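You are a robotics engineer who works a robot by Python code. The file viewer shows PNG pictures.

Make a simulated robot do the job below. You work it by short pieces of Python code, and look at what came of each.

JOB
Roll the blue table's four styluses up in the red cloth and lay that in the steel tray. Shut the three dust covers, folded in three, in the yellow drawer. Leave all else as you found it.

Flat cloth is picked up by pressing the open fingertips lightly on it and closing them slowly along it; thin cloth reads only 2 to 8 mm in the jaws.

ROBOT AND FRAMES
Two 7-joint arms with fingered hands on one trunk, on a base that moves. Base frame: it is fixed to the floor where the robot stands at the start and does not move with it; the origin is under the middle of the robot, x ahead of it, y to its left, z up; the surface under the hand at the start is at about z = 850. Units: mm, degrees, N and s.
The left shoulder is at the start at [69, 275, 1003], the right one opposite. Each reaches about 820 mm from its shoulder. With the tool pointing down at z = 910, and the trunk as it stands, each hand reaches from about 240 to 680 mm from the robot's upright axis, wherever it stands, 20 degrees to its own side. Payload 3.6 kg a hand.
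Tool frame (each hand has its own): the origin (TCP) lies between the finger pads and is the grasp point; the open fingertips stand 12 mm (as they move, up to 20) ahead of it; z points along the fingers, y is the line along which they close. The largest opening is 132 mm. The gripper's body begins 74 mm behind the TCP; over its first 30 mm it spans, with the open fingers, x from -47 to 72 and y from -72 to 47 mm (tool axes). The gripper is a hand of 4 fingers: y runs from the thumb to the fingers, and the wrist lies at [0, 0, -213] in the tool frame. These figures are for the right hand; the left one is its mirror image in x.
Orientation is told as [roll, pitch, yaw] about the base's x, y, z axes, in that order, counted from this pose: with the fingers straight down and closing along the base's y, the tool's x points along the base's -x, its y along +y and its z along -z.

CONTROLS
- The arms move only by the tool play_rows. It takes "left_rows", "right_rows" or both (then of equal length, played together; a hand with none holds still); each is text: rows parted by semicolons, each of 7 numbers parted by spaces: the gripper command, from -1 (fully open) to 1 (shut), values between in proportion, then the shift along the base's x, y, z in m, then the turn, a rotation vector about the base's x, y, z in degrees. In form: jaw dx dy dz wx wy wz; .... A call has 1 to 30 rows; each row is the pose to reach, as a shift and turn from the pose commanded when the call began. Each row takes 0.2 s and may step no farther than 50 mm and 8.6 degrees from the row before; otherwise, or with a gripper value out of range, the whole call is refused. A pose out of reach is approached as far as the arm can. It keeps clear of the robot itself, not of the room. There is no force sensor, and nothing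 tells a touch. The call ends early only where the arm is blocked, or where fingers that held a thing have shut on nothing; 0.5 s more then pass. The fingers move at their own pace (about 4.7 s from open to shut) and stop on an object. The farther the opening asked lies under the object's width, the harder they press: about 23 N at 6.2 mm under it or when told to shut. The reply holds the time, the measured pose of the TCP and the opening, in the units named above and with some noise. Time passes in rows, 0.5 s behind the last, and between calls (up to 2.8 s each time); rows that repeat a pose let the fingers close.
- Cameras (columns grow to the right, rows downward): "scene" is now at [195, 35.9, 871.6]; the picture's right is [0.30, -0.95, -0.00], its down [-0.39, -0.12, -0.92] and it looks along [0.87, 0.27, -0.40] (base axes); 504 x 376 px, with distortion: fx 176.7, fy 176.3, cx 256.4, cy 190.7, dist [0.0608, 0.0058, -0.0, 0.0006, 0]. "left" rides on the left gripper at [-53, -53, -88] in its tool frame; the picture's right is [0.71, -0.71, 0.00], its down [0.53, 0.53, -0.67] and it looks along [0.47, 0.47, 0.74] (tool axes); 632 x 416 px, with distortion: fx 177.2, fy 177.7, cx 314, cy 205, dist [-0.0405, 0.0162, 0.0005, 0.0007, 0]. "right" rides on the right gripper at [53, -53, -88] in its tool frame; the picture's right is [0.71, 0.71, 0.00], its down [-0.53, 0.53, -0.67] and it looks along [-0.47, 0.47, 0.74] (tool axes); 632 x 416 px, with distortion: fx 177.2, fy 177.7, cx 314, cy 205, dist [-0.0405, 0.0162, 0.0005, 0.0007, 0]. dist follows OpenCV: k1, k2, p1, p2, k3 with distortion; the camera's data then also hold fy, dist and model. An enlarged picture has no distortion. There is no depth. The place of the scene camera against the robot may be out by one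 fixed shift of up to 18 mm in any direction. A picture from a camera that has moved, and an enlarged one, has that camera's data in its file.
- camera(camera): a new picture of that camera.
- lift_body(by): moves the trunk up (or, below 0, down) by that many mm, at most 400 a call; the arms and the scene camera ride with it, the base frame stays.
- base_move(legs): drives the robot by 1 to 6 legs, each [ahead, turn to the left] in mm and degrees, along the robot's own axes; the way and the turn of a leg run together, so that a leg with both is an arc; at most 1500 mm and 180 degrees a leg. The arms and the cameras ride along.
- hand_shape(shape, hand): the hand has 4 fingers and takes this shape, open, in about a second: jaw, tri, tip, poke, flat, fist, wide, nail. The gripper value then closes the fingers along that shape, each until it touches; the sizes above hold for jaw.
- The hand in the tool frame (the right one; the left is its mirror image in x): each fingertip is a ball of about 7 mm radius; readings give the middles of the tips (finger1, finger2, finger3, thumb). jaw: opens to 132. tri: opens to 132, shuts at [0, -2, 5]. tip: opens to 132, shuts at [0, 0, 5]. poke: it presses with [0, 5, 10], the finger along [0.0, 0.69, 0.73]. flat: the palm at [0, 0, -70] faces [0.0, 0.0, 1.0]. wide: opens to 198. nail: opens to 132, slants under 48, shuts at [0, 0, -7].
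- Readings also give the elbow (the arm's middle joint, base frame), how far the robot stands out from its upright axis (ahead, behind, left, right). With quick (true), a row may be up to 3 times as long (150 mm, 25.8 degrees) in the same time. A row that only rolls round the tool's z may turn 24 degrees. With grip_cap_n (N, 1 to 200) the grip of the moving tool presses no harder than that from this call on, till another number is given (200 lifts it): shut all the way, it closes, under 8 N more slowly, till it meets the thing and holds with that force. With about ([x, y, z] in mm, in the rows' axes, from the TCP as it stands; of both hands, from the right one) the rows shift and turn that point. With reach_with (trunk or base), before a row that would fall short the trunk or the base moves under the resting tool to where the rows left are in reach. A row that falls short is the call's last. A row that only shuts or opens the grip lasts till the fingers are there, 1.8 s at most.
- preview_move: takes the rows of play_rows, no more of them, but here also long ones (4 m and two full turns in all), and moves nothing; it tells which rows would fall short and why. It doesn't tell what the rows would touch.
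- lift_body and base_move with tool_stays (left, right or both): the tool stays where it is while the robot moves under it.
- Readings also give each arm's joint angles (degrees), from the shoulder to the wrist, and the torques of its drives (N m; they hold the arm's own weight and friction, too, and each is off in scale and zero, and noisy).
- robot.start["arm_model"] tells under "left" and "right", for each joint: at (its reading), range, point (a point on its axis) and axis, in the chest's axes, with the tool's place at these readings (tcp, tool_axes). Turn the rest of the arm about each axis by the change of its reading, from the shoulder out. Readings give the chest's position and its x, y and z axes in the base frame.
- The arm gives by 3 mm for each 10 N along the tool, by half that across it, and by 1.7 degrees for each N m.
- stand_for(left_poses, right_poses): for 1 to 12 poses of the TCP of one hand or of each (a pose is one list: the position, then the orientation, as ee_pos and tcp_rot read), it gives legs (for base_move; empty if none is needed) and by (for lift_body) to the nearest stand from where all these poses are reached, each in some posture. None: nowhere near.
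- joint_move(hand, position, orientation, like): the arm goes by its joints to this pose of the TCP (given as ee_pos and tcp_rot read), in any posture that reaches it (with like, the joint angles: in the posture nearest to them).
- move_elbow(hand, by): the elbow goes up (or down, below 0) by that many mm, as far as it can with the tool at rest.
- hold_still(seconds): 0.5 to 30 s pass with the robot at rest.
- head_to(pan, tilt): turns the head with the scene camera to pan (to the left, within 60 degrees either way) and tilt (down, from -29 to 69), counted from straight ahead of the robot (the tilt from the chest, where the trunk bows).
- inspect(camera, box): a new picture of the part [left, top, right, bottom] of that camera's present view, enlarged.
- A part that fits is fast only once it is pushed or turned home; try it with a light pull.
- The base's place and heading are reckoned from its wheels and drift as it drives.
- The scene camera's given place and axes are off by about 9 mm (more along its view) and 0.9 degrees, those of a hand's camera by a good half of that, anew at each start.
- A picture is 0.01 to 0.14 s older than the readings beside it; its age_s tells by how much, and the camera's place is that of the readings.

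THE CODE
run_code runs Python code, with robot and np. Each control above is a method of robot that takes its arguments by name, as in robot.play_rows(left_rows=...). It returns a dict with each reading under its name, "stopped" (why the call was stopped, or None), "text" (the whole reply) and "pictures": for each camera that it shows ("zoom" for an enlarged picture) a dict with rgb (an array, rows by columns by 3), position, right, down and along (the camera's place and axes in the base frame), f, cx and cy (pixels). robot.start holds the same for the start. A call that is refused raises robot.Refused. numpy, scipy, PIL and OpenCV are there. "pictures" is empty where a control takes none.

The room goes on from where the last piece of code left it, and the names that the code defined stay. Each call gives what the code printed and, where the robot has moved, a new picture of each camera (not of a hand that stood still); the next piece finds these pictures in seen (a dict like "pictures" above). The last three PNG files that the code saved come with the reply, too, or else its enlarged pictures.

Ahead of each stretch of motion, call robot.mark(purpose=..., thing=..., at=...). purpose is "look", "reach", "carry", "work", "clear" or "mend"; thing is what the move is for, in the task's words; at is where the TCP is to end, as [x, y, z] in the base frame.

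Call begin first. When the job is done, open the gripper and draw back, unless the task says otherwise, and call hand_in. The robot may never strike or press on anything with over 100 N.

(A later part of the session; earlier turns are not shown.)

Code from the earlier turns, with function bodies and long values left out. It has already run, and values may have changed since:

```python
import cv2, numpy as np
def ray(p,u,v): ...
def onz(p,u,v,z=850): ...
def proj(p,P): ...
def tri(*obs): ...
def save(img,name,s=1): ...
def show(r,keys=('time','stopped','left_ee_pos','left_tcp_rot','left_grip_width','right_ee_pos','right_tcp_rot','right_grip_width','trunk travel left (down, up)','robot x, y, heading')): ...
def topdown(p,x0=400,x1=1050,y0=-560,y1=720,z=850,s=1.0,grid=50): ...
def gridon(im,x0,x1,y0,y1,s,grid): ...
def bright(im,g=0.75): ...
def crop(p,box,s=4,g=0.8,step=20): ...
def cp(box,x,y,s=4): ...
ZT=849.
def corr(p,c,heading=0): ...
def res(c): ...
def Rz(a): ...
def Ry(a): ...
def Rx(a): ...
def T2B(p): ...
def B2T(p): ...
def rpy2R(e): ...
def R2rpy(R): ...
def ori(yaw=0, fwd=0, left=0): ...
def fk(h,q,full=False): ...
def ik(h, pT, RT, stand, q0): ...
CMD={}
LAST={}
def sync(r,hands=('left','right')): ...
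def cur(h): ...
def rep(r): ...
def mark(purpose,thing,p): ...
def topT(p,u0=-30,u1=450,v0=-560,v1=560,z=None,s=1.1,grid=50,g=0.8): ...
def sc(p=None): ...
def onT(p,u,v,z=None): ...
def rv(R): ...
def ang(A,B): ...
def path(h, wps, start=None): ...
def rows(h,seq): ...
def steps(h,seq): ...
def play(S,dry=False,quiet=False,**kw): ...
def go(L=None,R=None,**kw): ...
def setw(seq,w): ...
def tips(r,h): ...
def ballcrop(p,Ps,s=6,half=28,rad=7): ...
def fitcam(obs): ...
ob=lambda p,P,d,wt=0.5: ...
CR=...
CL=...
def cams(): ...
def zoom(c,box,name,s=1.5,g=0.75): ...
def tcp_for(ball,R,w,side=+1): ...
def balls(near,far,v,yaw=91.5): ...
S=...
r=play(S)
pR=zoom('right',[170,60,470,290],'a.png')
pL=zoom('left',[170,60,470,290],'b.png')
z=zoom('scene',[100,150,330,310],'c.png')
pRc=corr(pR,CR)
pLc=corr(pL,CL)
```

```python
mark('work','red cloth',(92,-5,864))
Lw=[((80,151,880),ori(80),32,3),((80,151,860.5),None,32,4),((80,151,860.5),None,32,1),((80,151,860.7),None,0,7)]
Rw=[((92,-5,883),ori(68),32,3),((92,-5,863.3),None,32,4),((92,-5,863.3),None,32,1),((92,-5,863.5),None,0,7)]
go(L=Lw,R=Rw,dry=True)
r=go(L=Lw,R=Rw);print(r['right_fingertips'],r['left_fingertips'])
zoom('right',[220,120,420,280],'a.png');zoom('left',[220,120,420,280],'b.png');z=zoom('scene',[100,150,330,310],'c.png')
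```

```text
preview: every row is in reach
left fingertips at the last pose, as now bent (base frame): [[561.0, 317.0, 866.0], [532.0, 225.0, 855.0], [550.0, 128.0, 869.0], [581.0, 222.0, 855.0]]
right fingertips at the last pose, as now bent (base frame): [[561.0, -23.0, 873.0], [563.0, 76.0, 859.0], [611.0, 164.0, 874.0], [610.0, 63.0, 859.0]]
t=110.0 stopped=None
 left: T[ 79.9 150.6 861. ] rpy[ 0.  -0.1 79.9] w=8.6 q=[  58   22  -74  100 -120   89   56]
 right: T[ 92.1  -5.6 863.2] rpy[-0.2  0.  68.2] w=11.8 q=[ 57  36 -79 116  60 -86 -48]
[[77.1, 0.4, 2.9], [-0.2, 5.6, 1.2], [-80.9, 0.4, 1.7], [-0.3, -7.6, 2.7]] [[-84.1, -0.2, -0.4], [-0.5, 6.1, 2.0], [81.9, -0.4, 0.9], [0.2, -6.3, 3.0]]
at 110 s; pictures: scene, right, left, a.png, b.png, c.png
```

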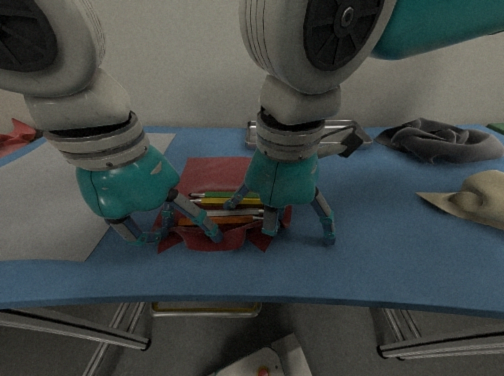

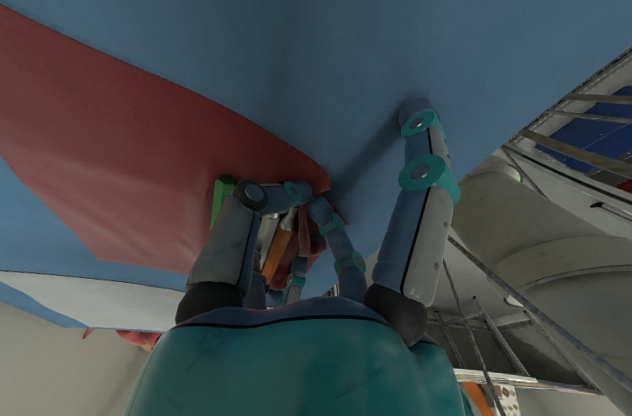

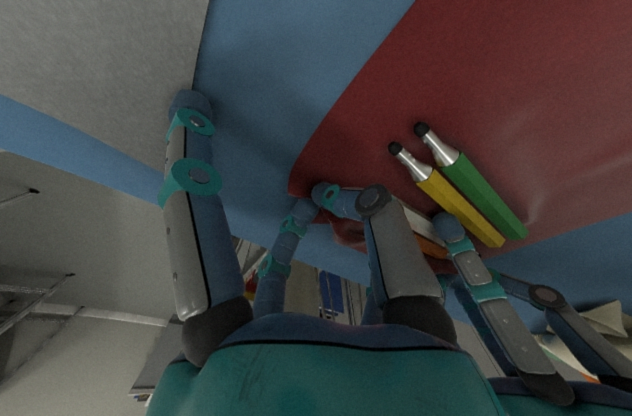

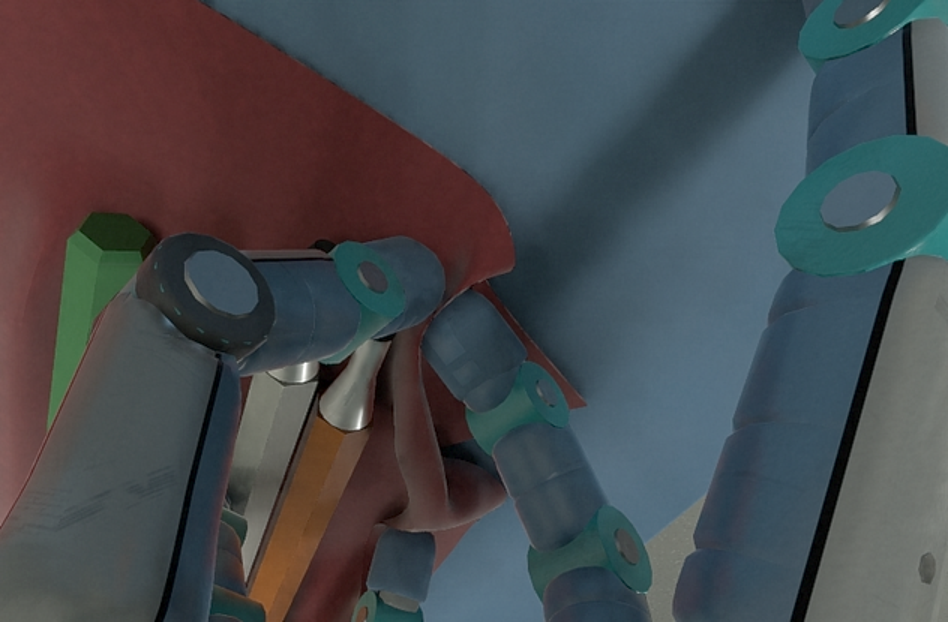

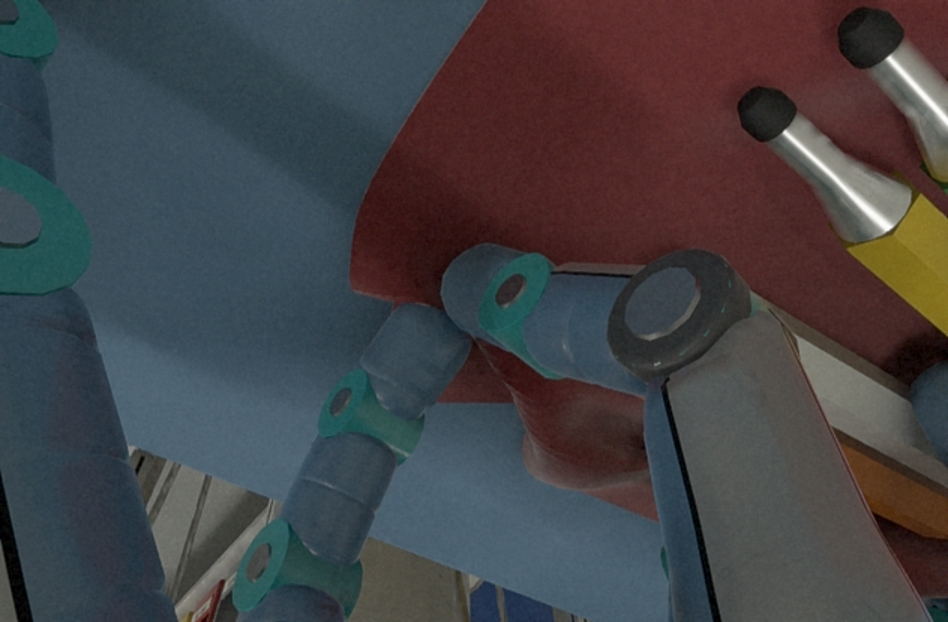

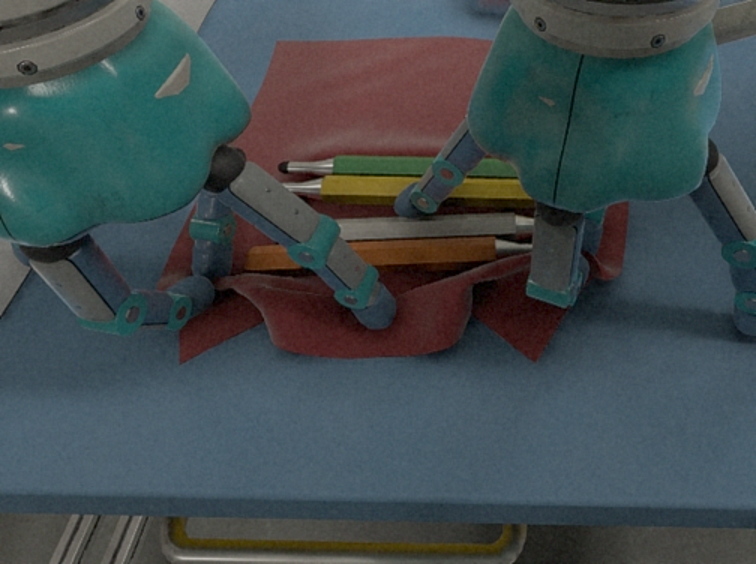

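```python
def oriT(yaw,t): # t: tilt about the tool's x, the +y finger goes down
    return ori(yaw)@Rx(t)
def ball2(bp,bm):
    # centres of the +y finger's and the thumb's tips -> pose
    bp=np.array(bp,float);bm=np.array(bm,float);d=bp-bm
    yaw=np.degrees(np.arctan2(-d[0],d[1]));t=np.degrees(np.arctan2(-d[2],np.hypot(d[0],d[1])))
    R=oriT(yaw,t);return (bp+bm)/2-R@np.array([0,0,5.]),R,np.linalg.norm(d)-14
print(ball2((38,73,858),(109.8,73,875.9)),R2rpy(oriT(90,14)))
mark('mend','red cloth',(75,140,870))
Rt=oriT(82,14)
Lw=[((80,151,861),None,22,3),((78,150,880),None,40,4),(tcp_for((46,142,872),Rt,56),Rt,56,5)]
go(L=Lw,dry=True)
r=go(L=Lw)
pL=corr(zoom('left',[220,120,420,280],'b.png'),CL);z=zoom('scene',[100,150,330,310],'c.png');save(topT(pL,20,160,90,230,z=849,s=5,grid=10),'a.png')
```

```text
(array([ 72.7,  73. , 871.8]), array([[-0. , -1. ,  0.2],
       [-1. ,  0. , -0. ],
       [ 0. , -0.2, -1. ]]), np.float64(59.997635097346176)) [-14.   0.  90.]
preview: every row is in reach
left fingertips at the last pose, as now bent (base frame): [[558.0, 289.0, 882.0], [550.0, 210.0, 881.0], [554.0, 132.0, 882.0], [562.0, 210.0, 883.0]]
t=113.8 stopped=None
 left: T[ 78.  136.8 885.7] rpy[-14.   -0.1  81.9] w=55.7 q=[  56   25  -75  113 -134   88   68]
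 right: T[ 92.1  -5.6 863.1] rpy[-0.2  0.1 68.2] w=11.8 q=[ 57  36 -79 116  60 -86 -48]
at 114 s; pictures: scene, left, b.png, c.png, a.png
```

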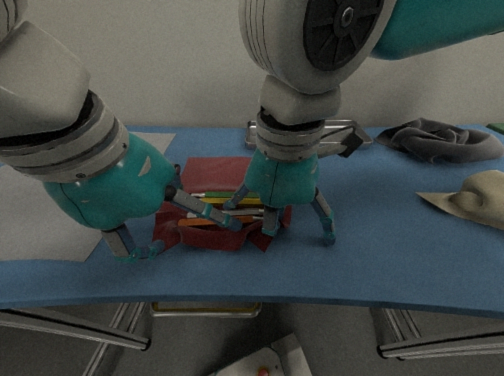

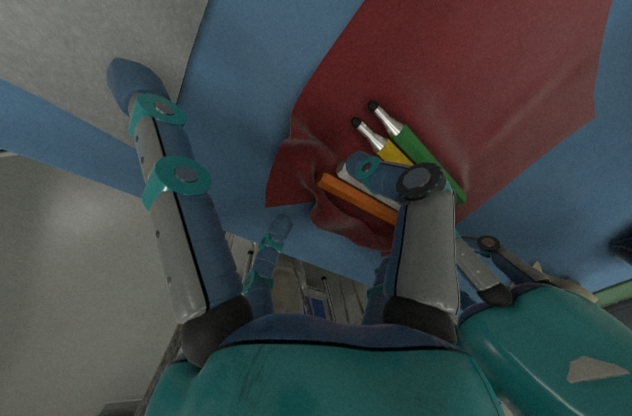

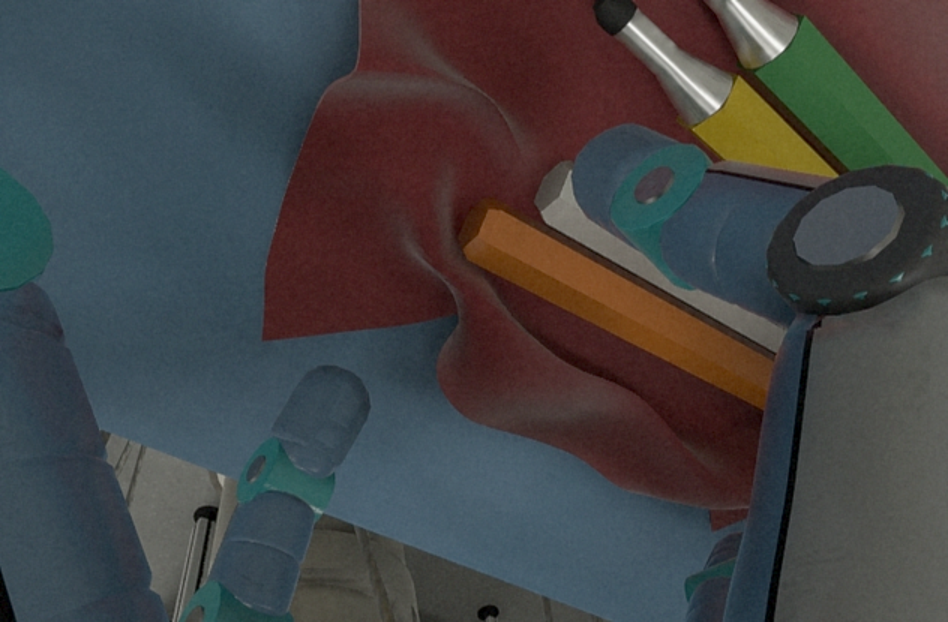

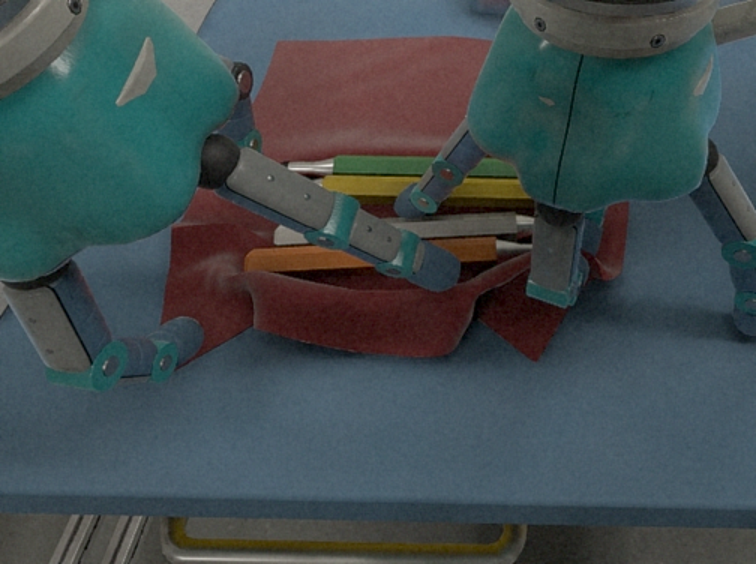

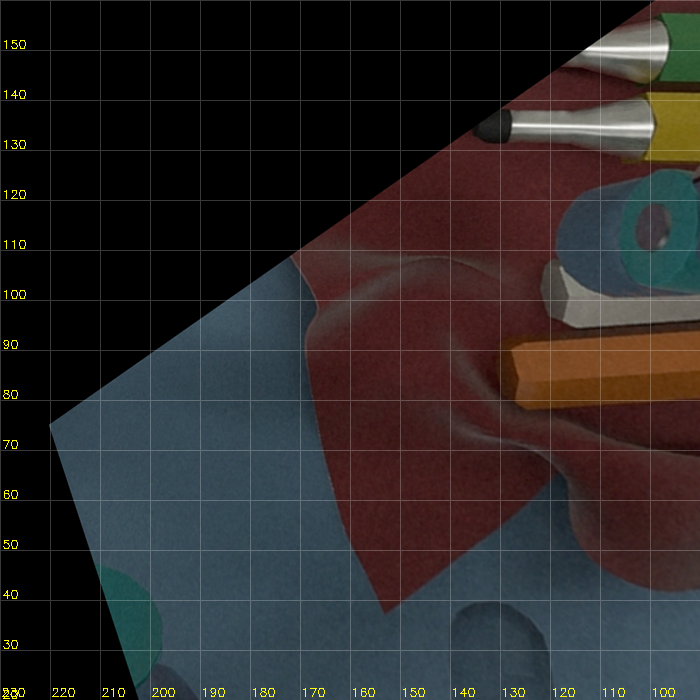

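```python
def fing(ball,yaw,t,w):
    R=oriT(yaw,t);return tcp_for(ball,R,w),R,w
Lw=[(*fing((47,152,855.8),80,14,54),4),(*fing((47,152,855.8),78,14,54),1),(*fing((37,175,855.8),48,16,50),9)]
go(L=Lw,dry=True)
r=go(L=Lw);print(r['left_fingertips'],B2T(tips(r,'left')[1]))
pL=corr(zoom('left',[220,120,420,280],'b.png'),CL);z=zoom('scene',[100,150,330,310],'c.png');save(topT(pL,20,160,90,230,z=849,s=5,grid=10),'a.png')
```

```text
preview: every row is in reach
left fingertips at the last pose, as now bent (base frame): [[587.0, 303.0, 876.0], [508.0, 244.0, 855.0], [479.0, 151.0, 876.0], [563.0, 205.0, 874.0]]
t=117.1 stopped=None
 left: T[ 58.6 154.1 871.2] rpy[-15.9  -0.1  47.9] w=49.6 q=[  59   35  -82  117 -128   71   35]
 right: T[ 92.1  -5.8 863. ] rpy[-0.2  0.1 68.2] w=11.5 q=[ 57  36 -79 116  60 -86 -48]
[[-94.3, 0.2, -7.2], [-0.4, 29.9, 5.2], [93.4, 0.2, -6.5], [-1.1, -32.0, 6.0]] [ 38.6 172.8 858. ]
at 117 s; pictures: scene, left, b.png, c.png, a.png
```

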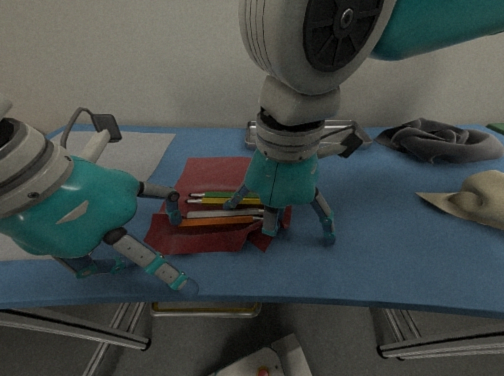

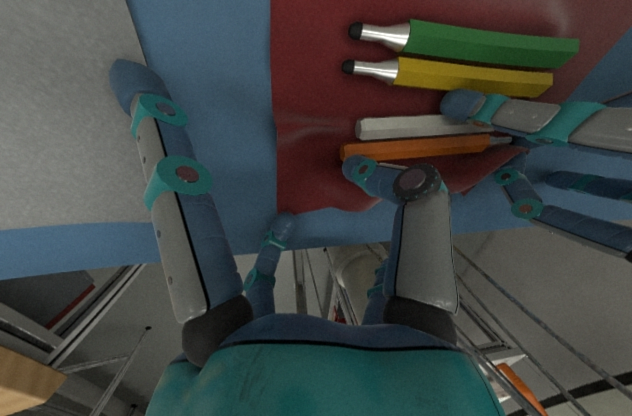

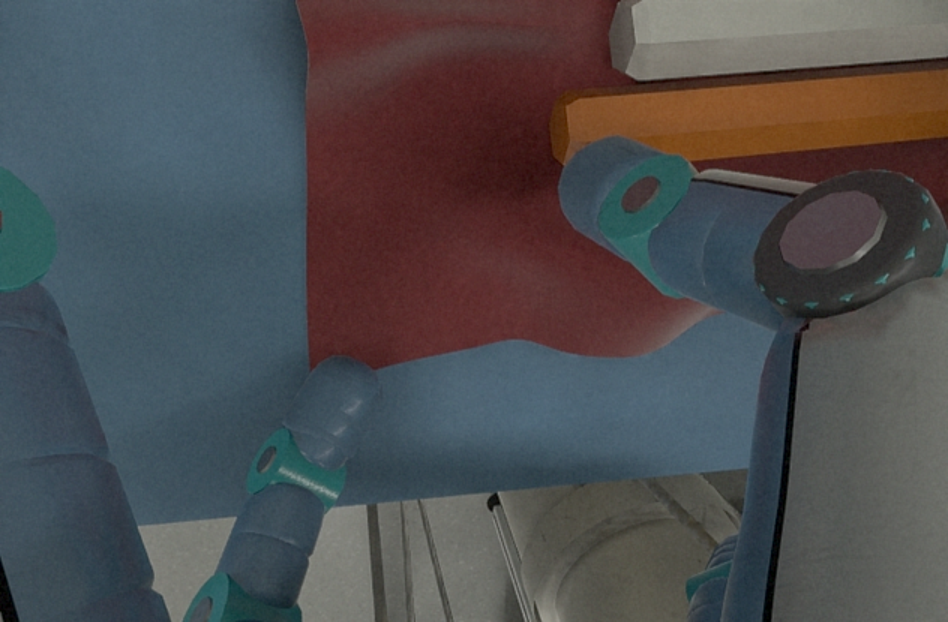

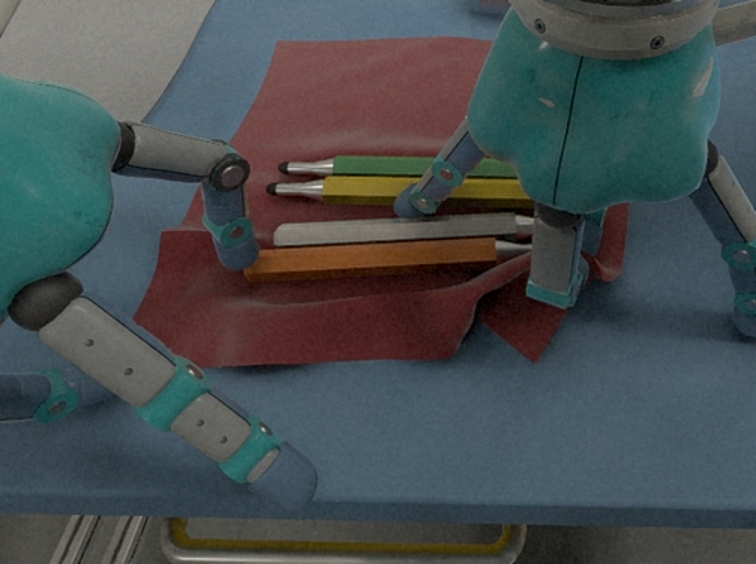

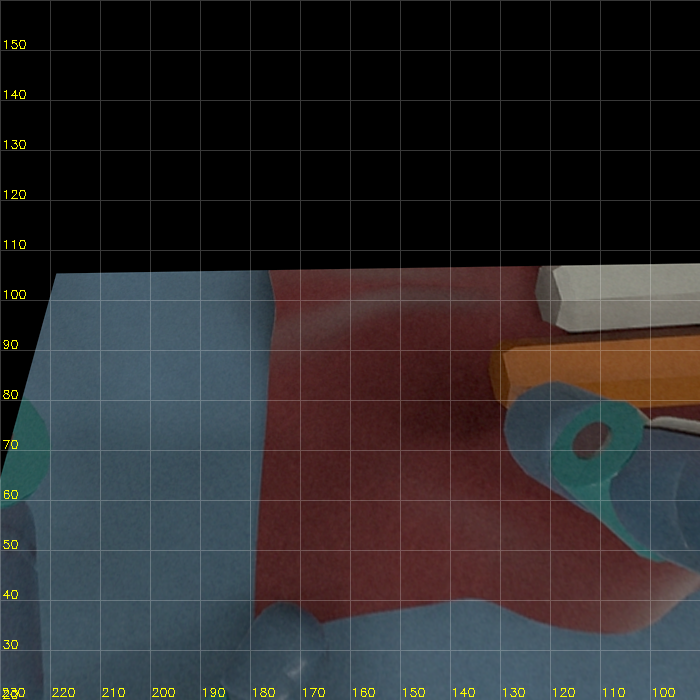

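```python
mark('work','red cloth',(62,151,862))
Lw=[(*ball2((47,165,856),(80,134,867)),5),(*ball2((50,162,856),(76,137.5,857.5)),4),(*ball2((57,155.5,856.3),(68,145,856.3))[:2],0,5)]
go(L=Lw,dry=True)
r=go(L=Lw);print(r['left_fingertips'],B2T(tips(r,'left')[1]))
pL=corr(zoom('left',[220,120,420,280],'b.png'),CL);z=zoom('scene',[100,150,330,310],'c.png')
```

```text
preview: every row is in reach
left fingertips at the last pose, as now bent (base frame): [[595.0, 296.0, 868.0], [514.0, 239.0, 856.0], [482.0, 147.0, 868.0], [564.0, 202.0, 856.0]]
t=120.4 stopped=None
 left: T[ 62.8 150.4 861.2] rpy[ 0.1 -0.1 46.3] w=6.1 q=[  65   25  -83  103 -115   81   30]
 right: T[ 92.   -5.6 863.1] rpy[-0.2  0.1 68.2] w=7.7 q=[ 57  36 -79 116  60 -86 -48]
[[-90.9, -0.3, -5.8], [-0.1, 1.7, 2.7], [90.8, 0.3, -5.5], [-0.2, -6.0, 2.9]] [ 61.6 151.7 858.5]
at 120 s; pictures: scene, right, left, b.png, c.png
```

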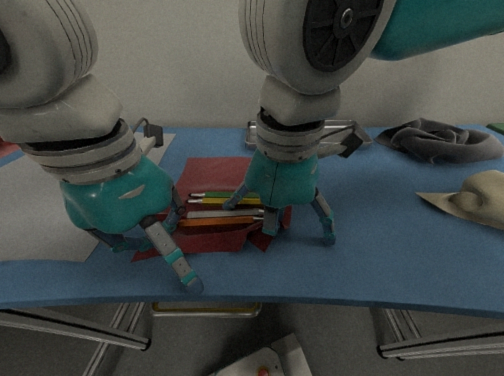

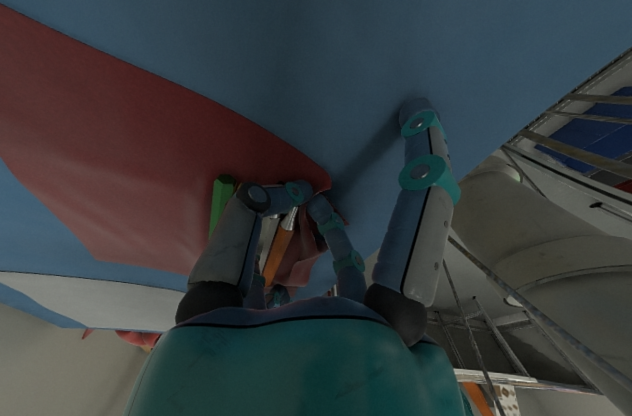

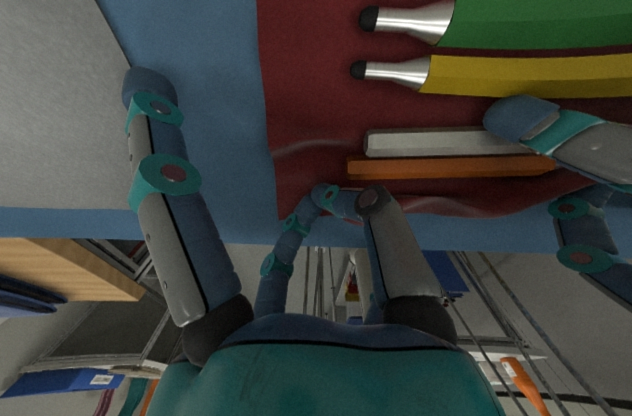

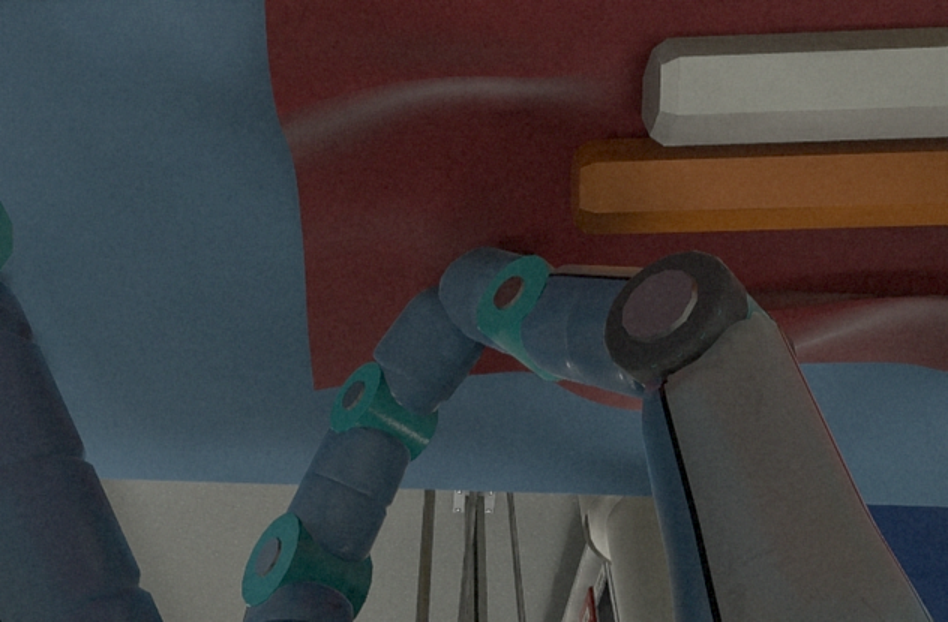

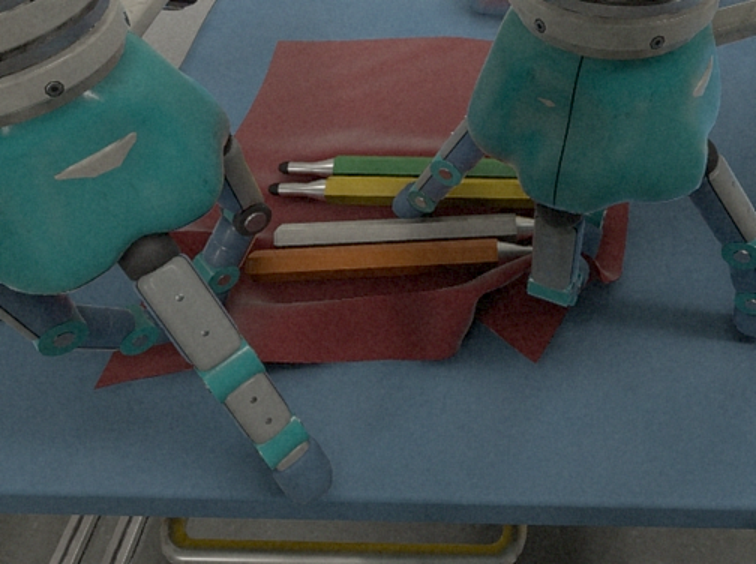

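```python
H=cams()
mark('mend','red cloth',(32,-12,864))
Lw=[((7,151,859.8),None,0,14)]
Rw=[((30,-12,864.5),ori(72),0,14)]
go(L=Lw,R=Rw,dry=True)
r=go(L=Lw,R=Rw);print(r['left_fingertips'],r['right_fingertips'])
pL=corr(zoom('left',[220,120,420,280],'b.png'),CL);pR=corr(zoom('right',[220,120,420,280],'a.png'),CR);z=zoom('scene',[70,170,350,350],'c.png')
```

```text
preview: every row is in reach
left fingertips at the last pose, as now bent (base frame): [[538.0, 289.0, 865.0], [481.0, 217.0, 857.0], [428.0, 142.0, 865.0], [488.0, 212.0, 856.0]]
right fingertips at the last pose, as now bent (base frame): [[510.0, -18.0, 861.0], [519.0, 57.0, 863.0], [541.0, 136.0, 863.0], [532.0, 54.0, 861.0]]
!! time: 122.3
left_ee_pos: [524.0, 219.2, 866.4]
left_tcp_rot: [-0.7, -0.5, 53.3]
left_grip_width: 0.0
left_shape: tip
left_fingertips: [[-82.3, -0.1, 1.4], [0.1, -3.0, 6.1], [79.9, 0.1, 2.3], [0.3, -8.9, 8.7]]
left_joint angles: [64.4, 26.2, -83.6, 108.1, -116.6, 82.1, 33.3]
left_joint torques: [12.98, 2.32, 4.37, 1.64, 0.18, 0.16, 0.0]
left_elbow: [398.0, 476.8, 1132.1]
right_ee_pos: [565.1, 64.6, 863.7]
right_tcp_rot: [-0.2, 0.0, 76.0]
right_grip_width: 6.7
right_shape: tip
right_fingertips: [[
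t=122.3 stopped=stopped in row 6 (left hand): the held thing left the tool; the commanded pose is now the measured one
 left: T[ 47.8 149.6 866.4] rpy[-0.7 -0.5 46.6] w=0.0 q=[  64   26  -84  108 -117   82   33]
 right: T[ 70.6  -8.7 863.7] rpy[-0.2 -0.  69.3] w=6.7 q=[ 56  35 -80 119  58 -87 -45]
[[-82.3, -0.1, 1.4], [0.1, -3.0, 6.1], [79.9, 0.1, 2.3], [0.3, -8.9, 8.7]] [[75.9, 0.5, 3.9], [-0.1, 6.7, 2.6], [-83.9, 0.2, -0.1], [0.4, -6.9, 3.9]]
at 123 s; pictures: scene, right, left, b.png, a.png, c.png
```

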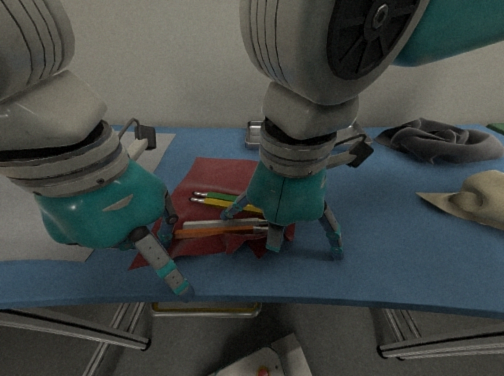

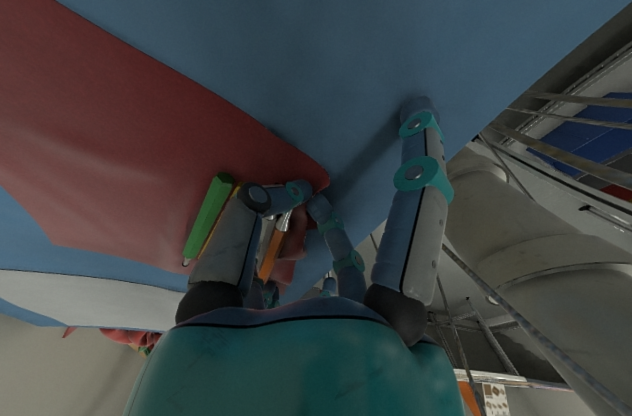

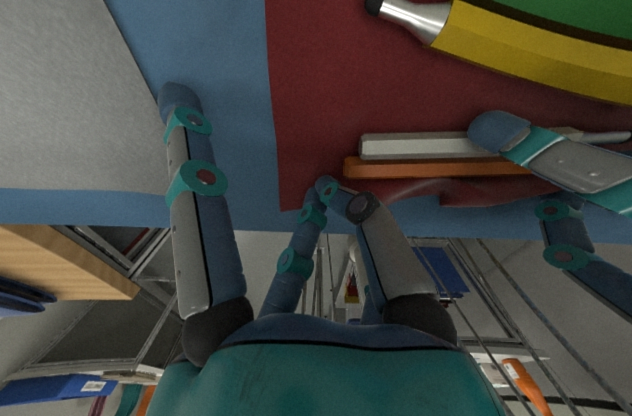

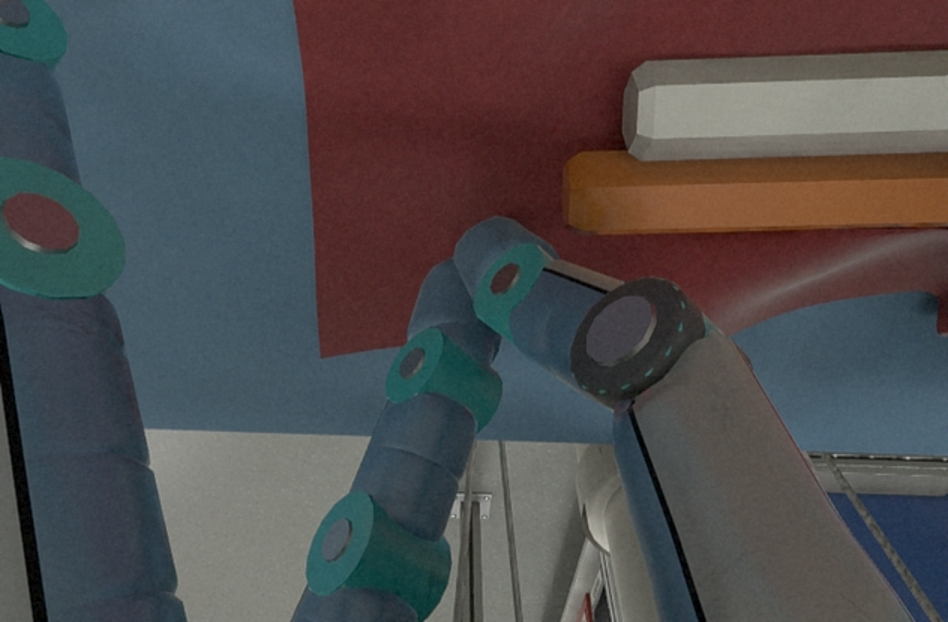

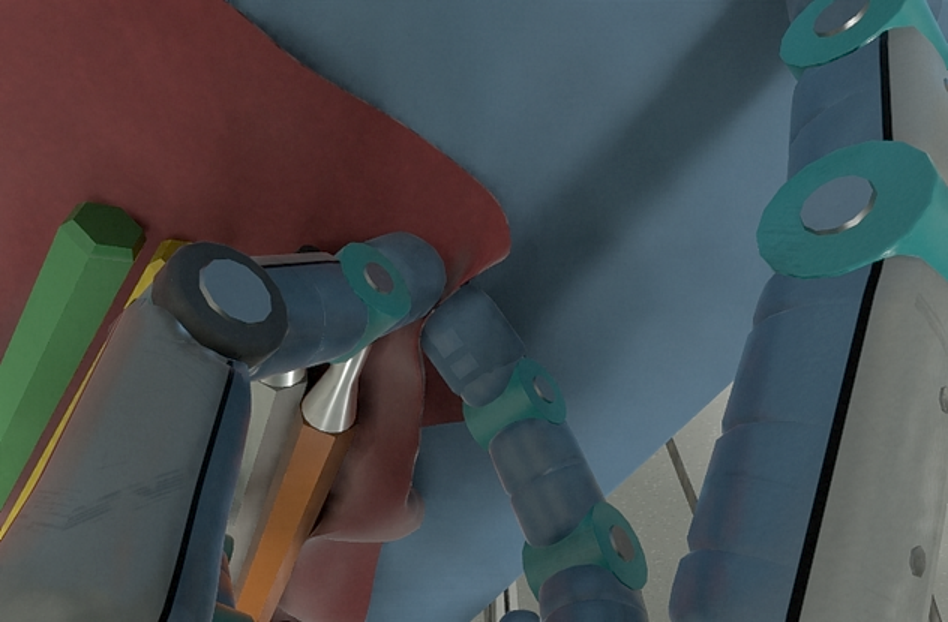

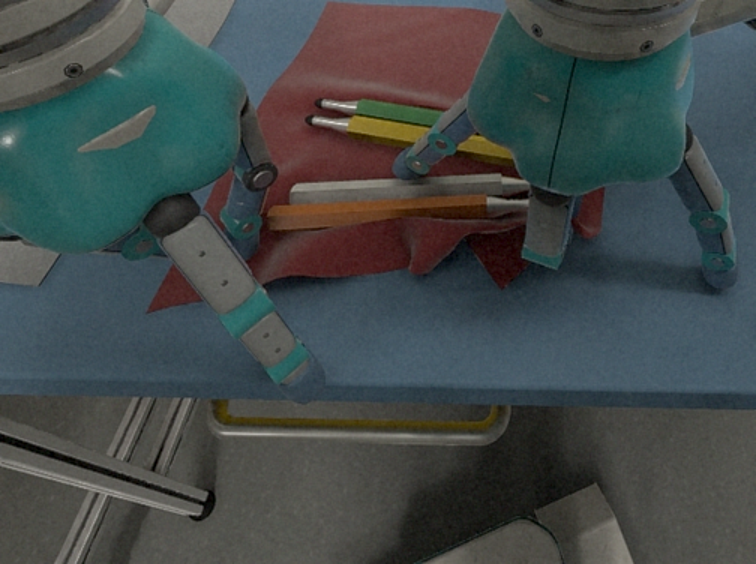

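```python
mark('mend','red cloth',(60,-10,895))
Lw=[((48,151,875),None,10,2),((55,165,893),oriT(55,12),46,7)]
Rw=[((70,-9,864),None,22,3),((68,-12,890),None,36,3),((60,-20,897),oriT(90,8),46,3)]
r=go(L=Lw,R=Rw);print(r['left_fingertips'],r['right_fingertips'])
H=cams();z=zoom('scene',[90,140,340,320],'c.png');save(topT(z,-20,300,-80,220,z=851,s=2.6,grid=20),'a.png');save(topT(H['right'],-20,200,-80,220,z=852,s=3,grid=20),'b.png')
```

```text
Traceback (most recent call last):
  File "code43", line 5, in <module>
    r=go(L=Lw,R=Rw);print(r['left_fingertips'],r['right_fingertips'])
  File "code14", line 63, in go
    return play(S,**kw)
  File "code14", line 42, in play
    if not kw.get('quick') and (a>49.5 or b>8.5): raise Exception(f'{h} step too big {a:.1f} {b:.1f}')
                                                  ^^^^^^^^^^^^^^^^^^^^^^^^^^^^^^^^^^^^^^^^^^^^^^^^^^^^
Exception: right step too big 11.7 10.2
at 123 s; pictures: none, as the robot has not moved
```

```python
def need(h,wps):
    p,R,w=cur(h);o=[]
    for a,b,c,n in wps:
        a=p if a is None else np.array(a,float);b=R if b is None else b
        o.append(int(max(n,np.ceil(np.linalg.norm(a-p)/36),np.ceil(ang(b,R)/6.2))));p,R=a,b
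    return o
def mk(L=None,R=None):
    W={h:w for h,w in (('left',L),('right',R)) if w}
    N={h:need(h,w) for h,w in W.items()}
    if len(W)==2 and len(L)==len(R):
        m=[max(a,b) for a,b in zip(N['left'],N['right'])];N={h:m for h in W}
    return {h:path(h,[(*x[:3],n) for x,n in zip(W[h],N[h])]) for h in W}
def go(L=None,R=None,**kw): return play(mk(L,R),**kw)
r=go(L=Lw,R=Rw);print(r['left_fingertips'],r['right_fingertips'])
H=cams();z=zoom('scene',[90,140,340,320],'c.png');save(topT(z,-20,300,-80,220,z=851,s=2.6,grid=20),'a.png');save(topT(H['right'],-20,200,-80,220,z=852,s=3,grid=20),'b.png')
```

```text
t=127.5 stopped=None
 left: T[ 55.2 164.9 893.3] rpy[-11.9   0.1  55.1] w=45.4 q=[  61   35  -80  118 -124   77   42]
 right: T[ 60.1 -19.7 896.7] rpy[-8.  -0.1 90.3] w=46.7 q=[ 62  35 -85 129  55 -92 -54]
[[-96.5, -0.1, -8.9], [-0.4, 29.6, 4.9], [96.1, 0.1, -9.4], [-0.2, -30.1, 6.8]] [[96.2, -0.3, -8.7], [0.0, 29.9, 5.2], [-95.7, -0.1, -10.0], [0.1, -29.7, 5.0]]
at 128 s; pictures: scene, right, left, c.png, a.png, b.png
```

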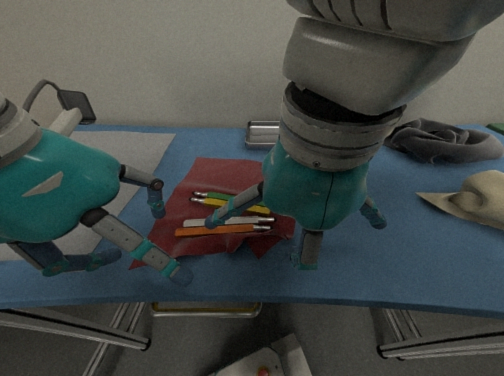

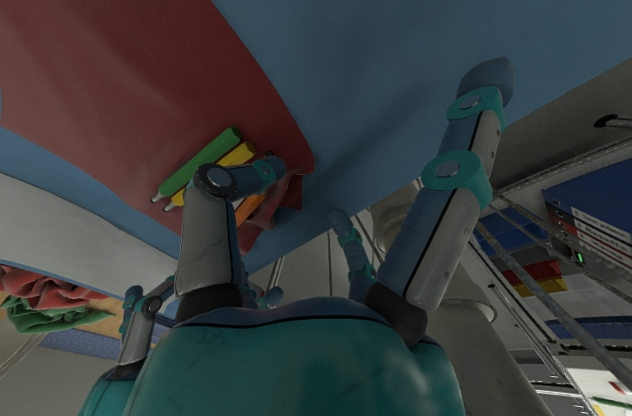

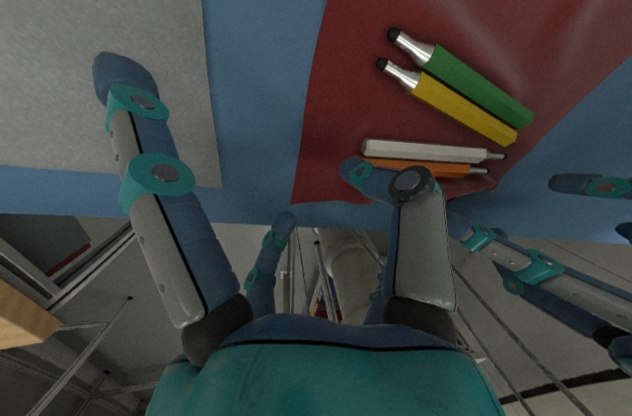

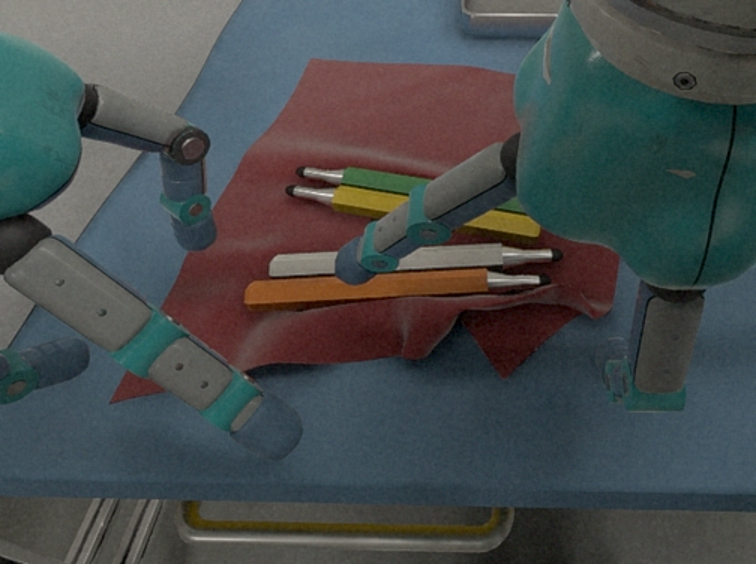

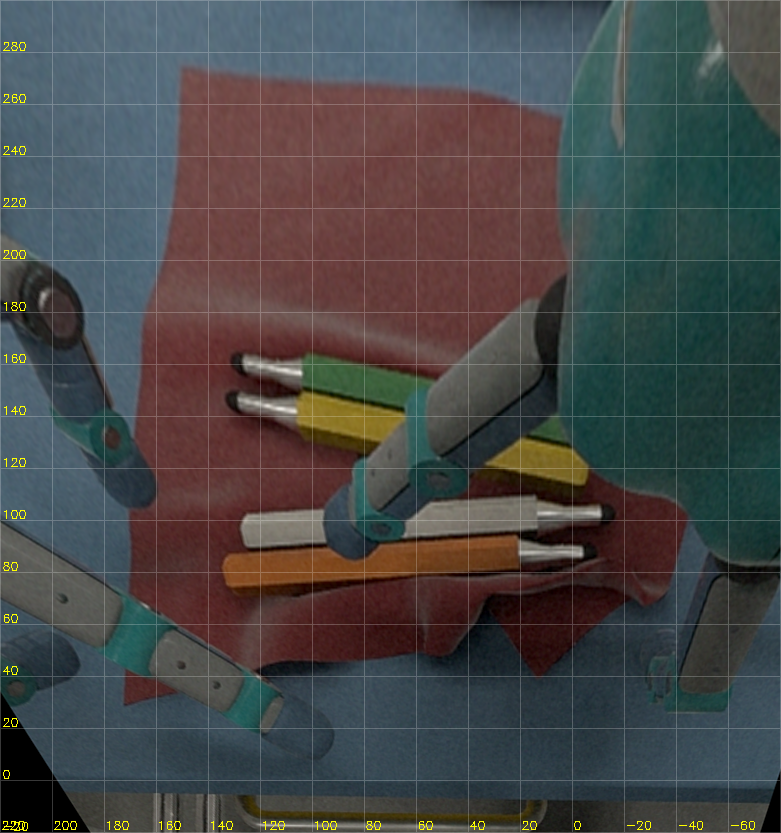

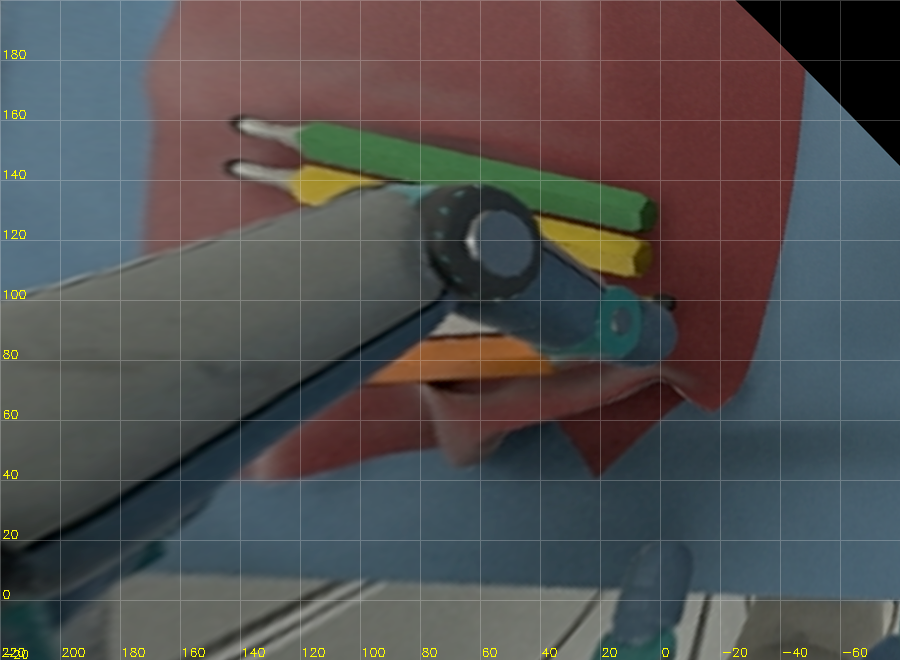

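```python
save(topT(H['left'],-30,200,40,260,z=849.5,s=4,grid=10),'a.png')
pR=corr(zoom('right',[240,130,400,260],'c.png'),CR);save(topT(pR,-20,110,-70,70,z=851.5,s=6,grid=10),'b.png')
```

```text
at 128 s; pictures: a.png, c.png, b.png
```

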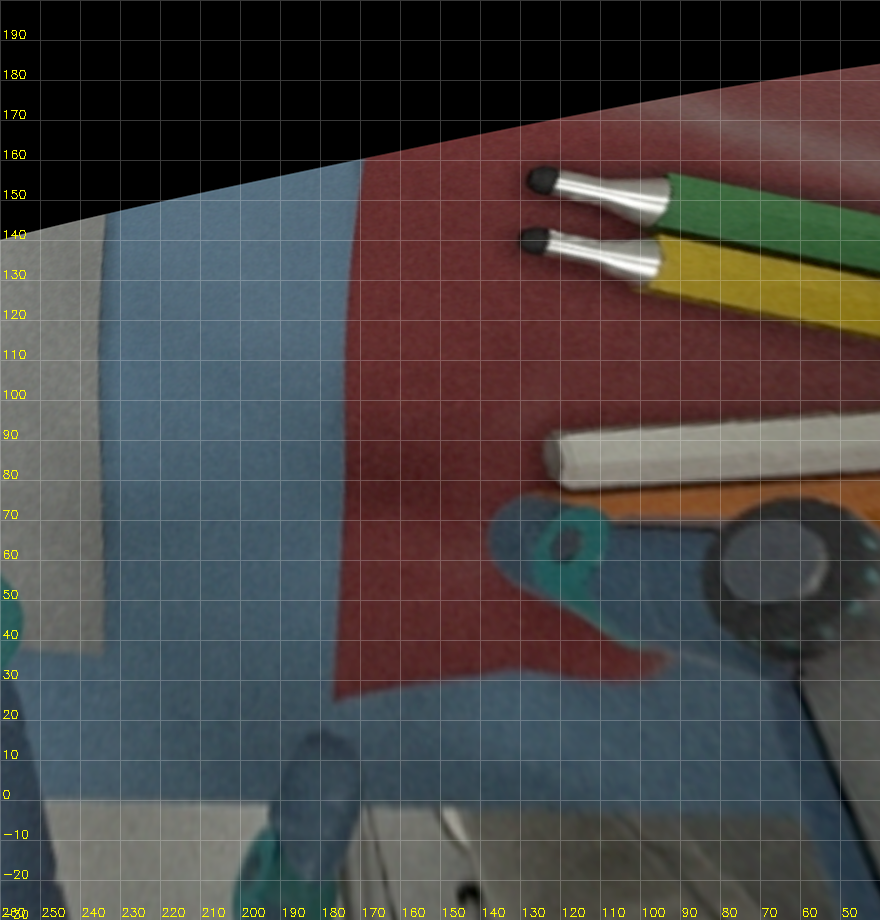

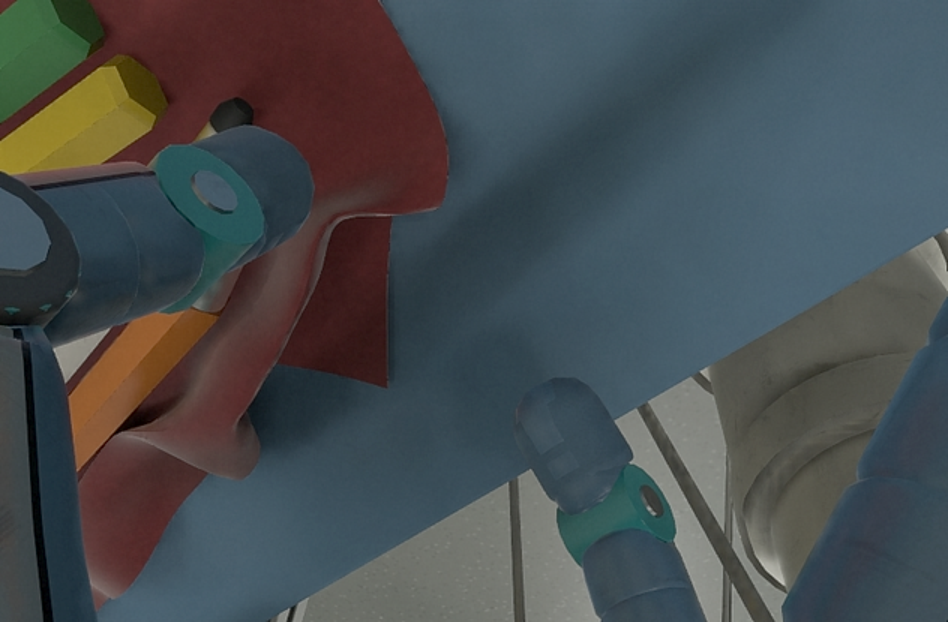

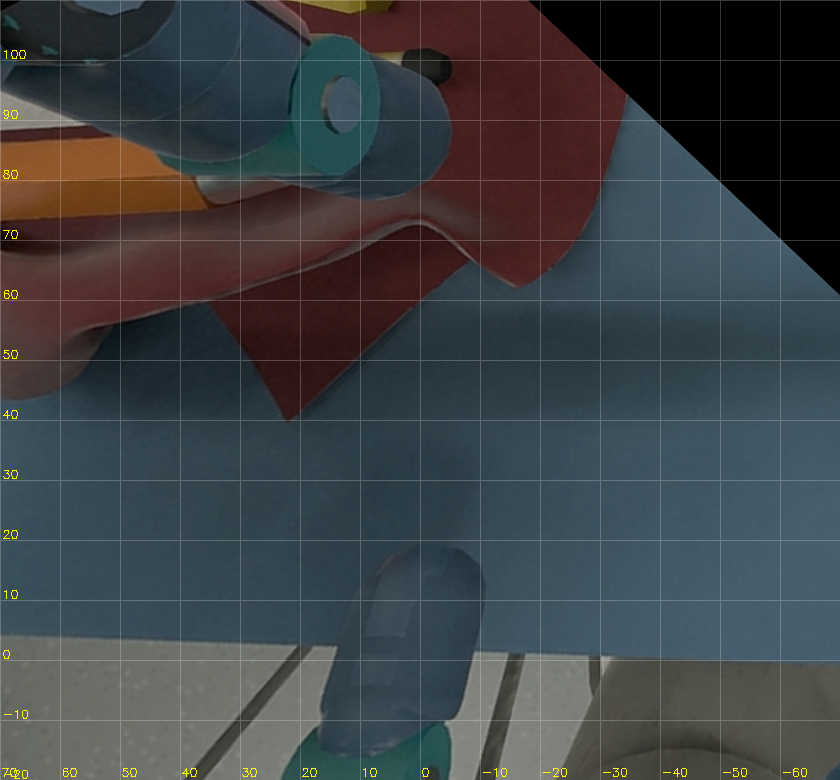

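```python
def thumb(ball,yaw,t,w):
    R=oriT(yaw,t);return tcp_for(ball,R,w,-1),R,w
mark('mend','red cloth',(-17,-35,864))
Lw=[(*thumb((52,160,868),50,-5,40),5),(*thumb((52,160,856.6),50,-5,40),4),(*thumb((52,160,856.6),50,-5,40),1),(*thumb((7,163,856.6),60,-5,40),14)]
Rw=[(*thumb((52,18,874),95,-5,40),5),(*thumb((52,18,857.8),95,-5,40),4),(*thumb((52,18,857.8),95,-5,40),1),(*thumb((8,-24,857.8),115,-5,40),14)]
go(L=Lw,R=Rw,dry=True)
r=go(L=Lw[:2],R=Rw[:2]);print(B2T(tips(r,'left')[3]),B2T(tips(r,'right')[3]))
r=go(L=Lw[3:],R=Rw[3:]);print(B2T(tips(r,'left')[3]),B2T(tips(r,'right')[3]))
pL=corr(zoom('left',[200,100,440,300],'b.png'),CL);pR=corr(zoom('right',[200,100,440,300],'a.png'),CR);z=zoom('scene',[70,160,350,350],'c.png')
```

```text
preview: every row is in reach
left fingertips at the last pose, as now bent (base frame): [[496.0, 326.0, 872.0], [430.0, 250.0, 861.0], [420.0, 150.0, 872.0], [485.0, 226.0, 855.0]]
right fingertips at the last pose, as now bent (base frame): [[533.0, -53.0, 874.0], [456.0, 12.0, 863.0], [433.0, 111.0, 875.0], [507.0, 44.0, 858.0]]
t=129.8 stopped=None
 left: T[ 32.1 176.9 865.2] rpy[ 4.9  0.1 50.2] w=39.7 q=[  64   29  -84  108 -113   86   35]
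 right: T[ 25.7  15.4 865.5] rpy[ 4.7  0.  94.7] w=40.6 q=[ 60  29 -84 118  63 -84 -64]
[ 50.7 161.7 858.1] [ 50.7  17.  858.5]
t=133.1 stopped=None
 left: T[-13.7 175.7 865.6] rpy[ 4.6  0.  60. ] w=40.0 q=[  60   31  -84  118 -116   88   50]
 right: T[-15.3 -35.2 865.2] rpy[  4.8  -0.1 114.7] w=40.6 q=[ 60  32 -91 130  59 -84 -74]
[  8.6 162.6 858.9] [  7.7 -25.1 858.2]
at 133 s; pictures: scene, right, left, b.png, a.png, c.png
```

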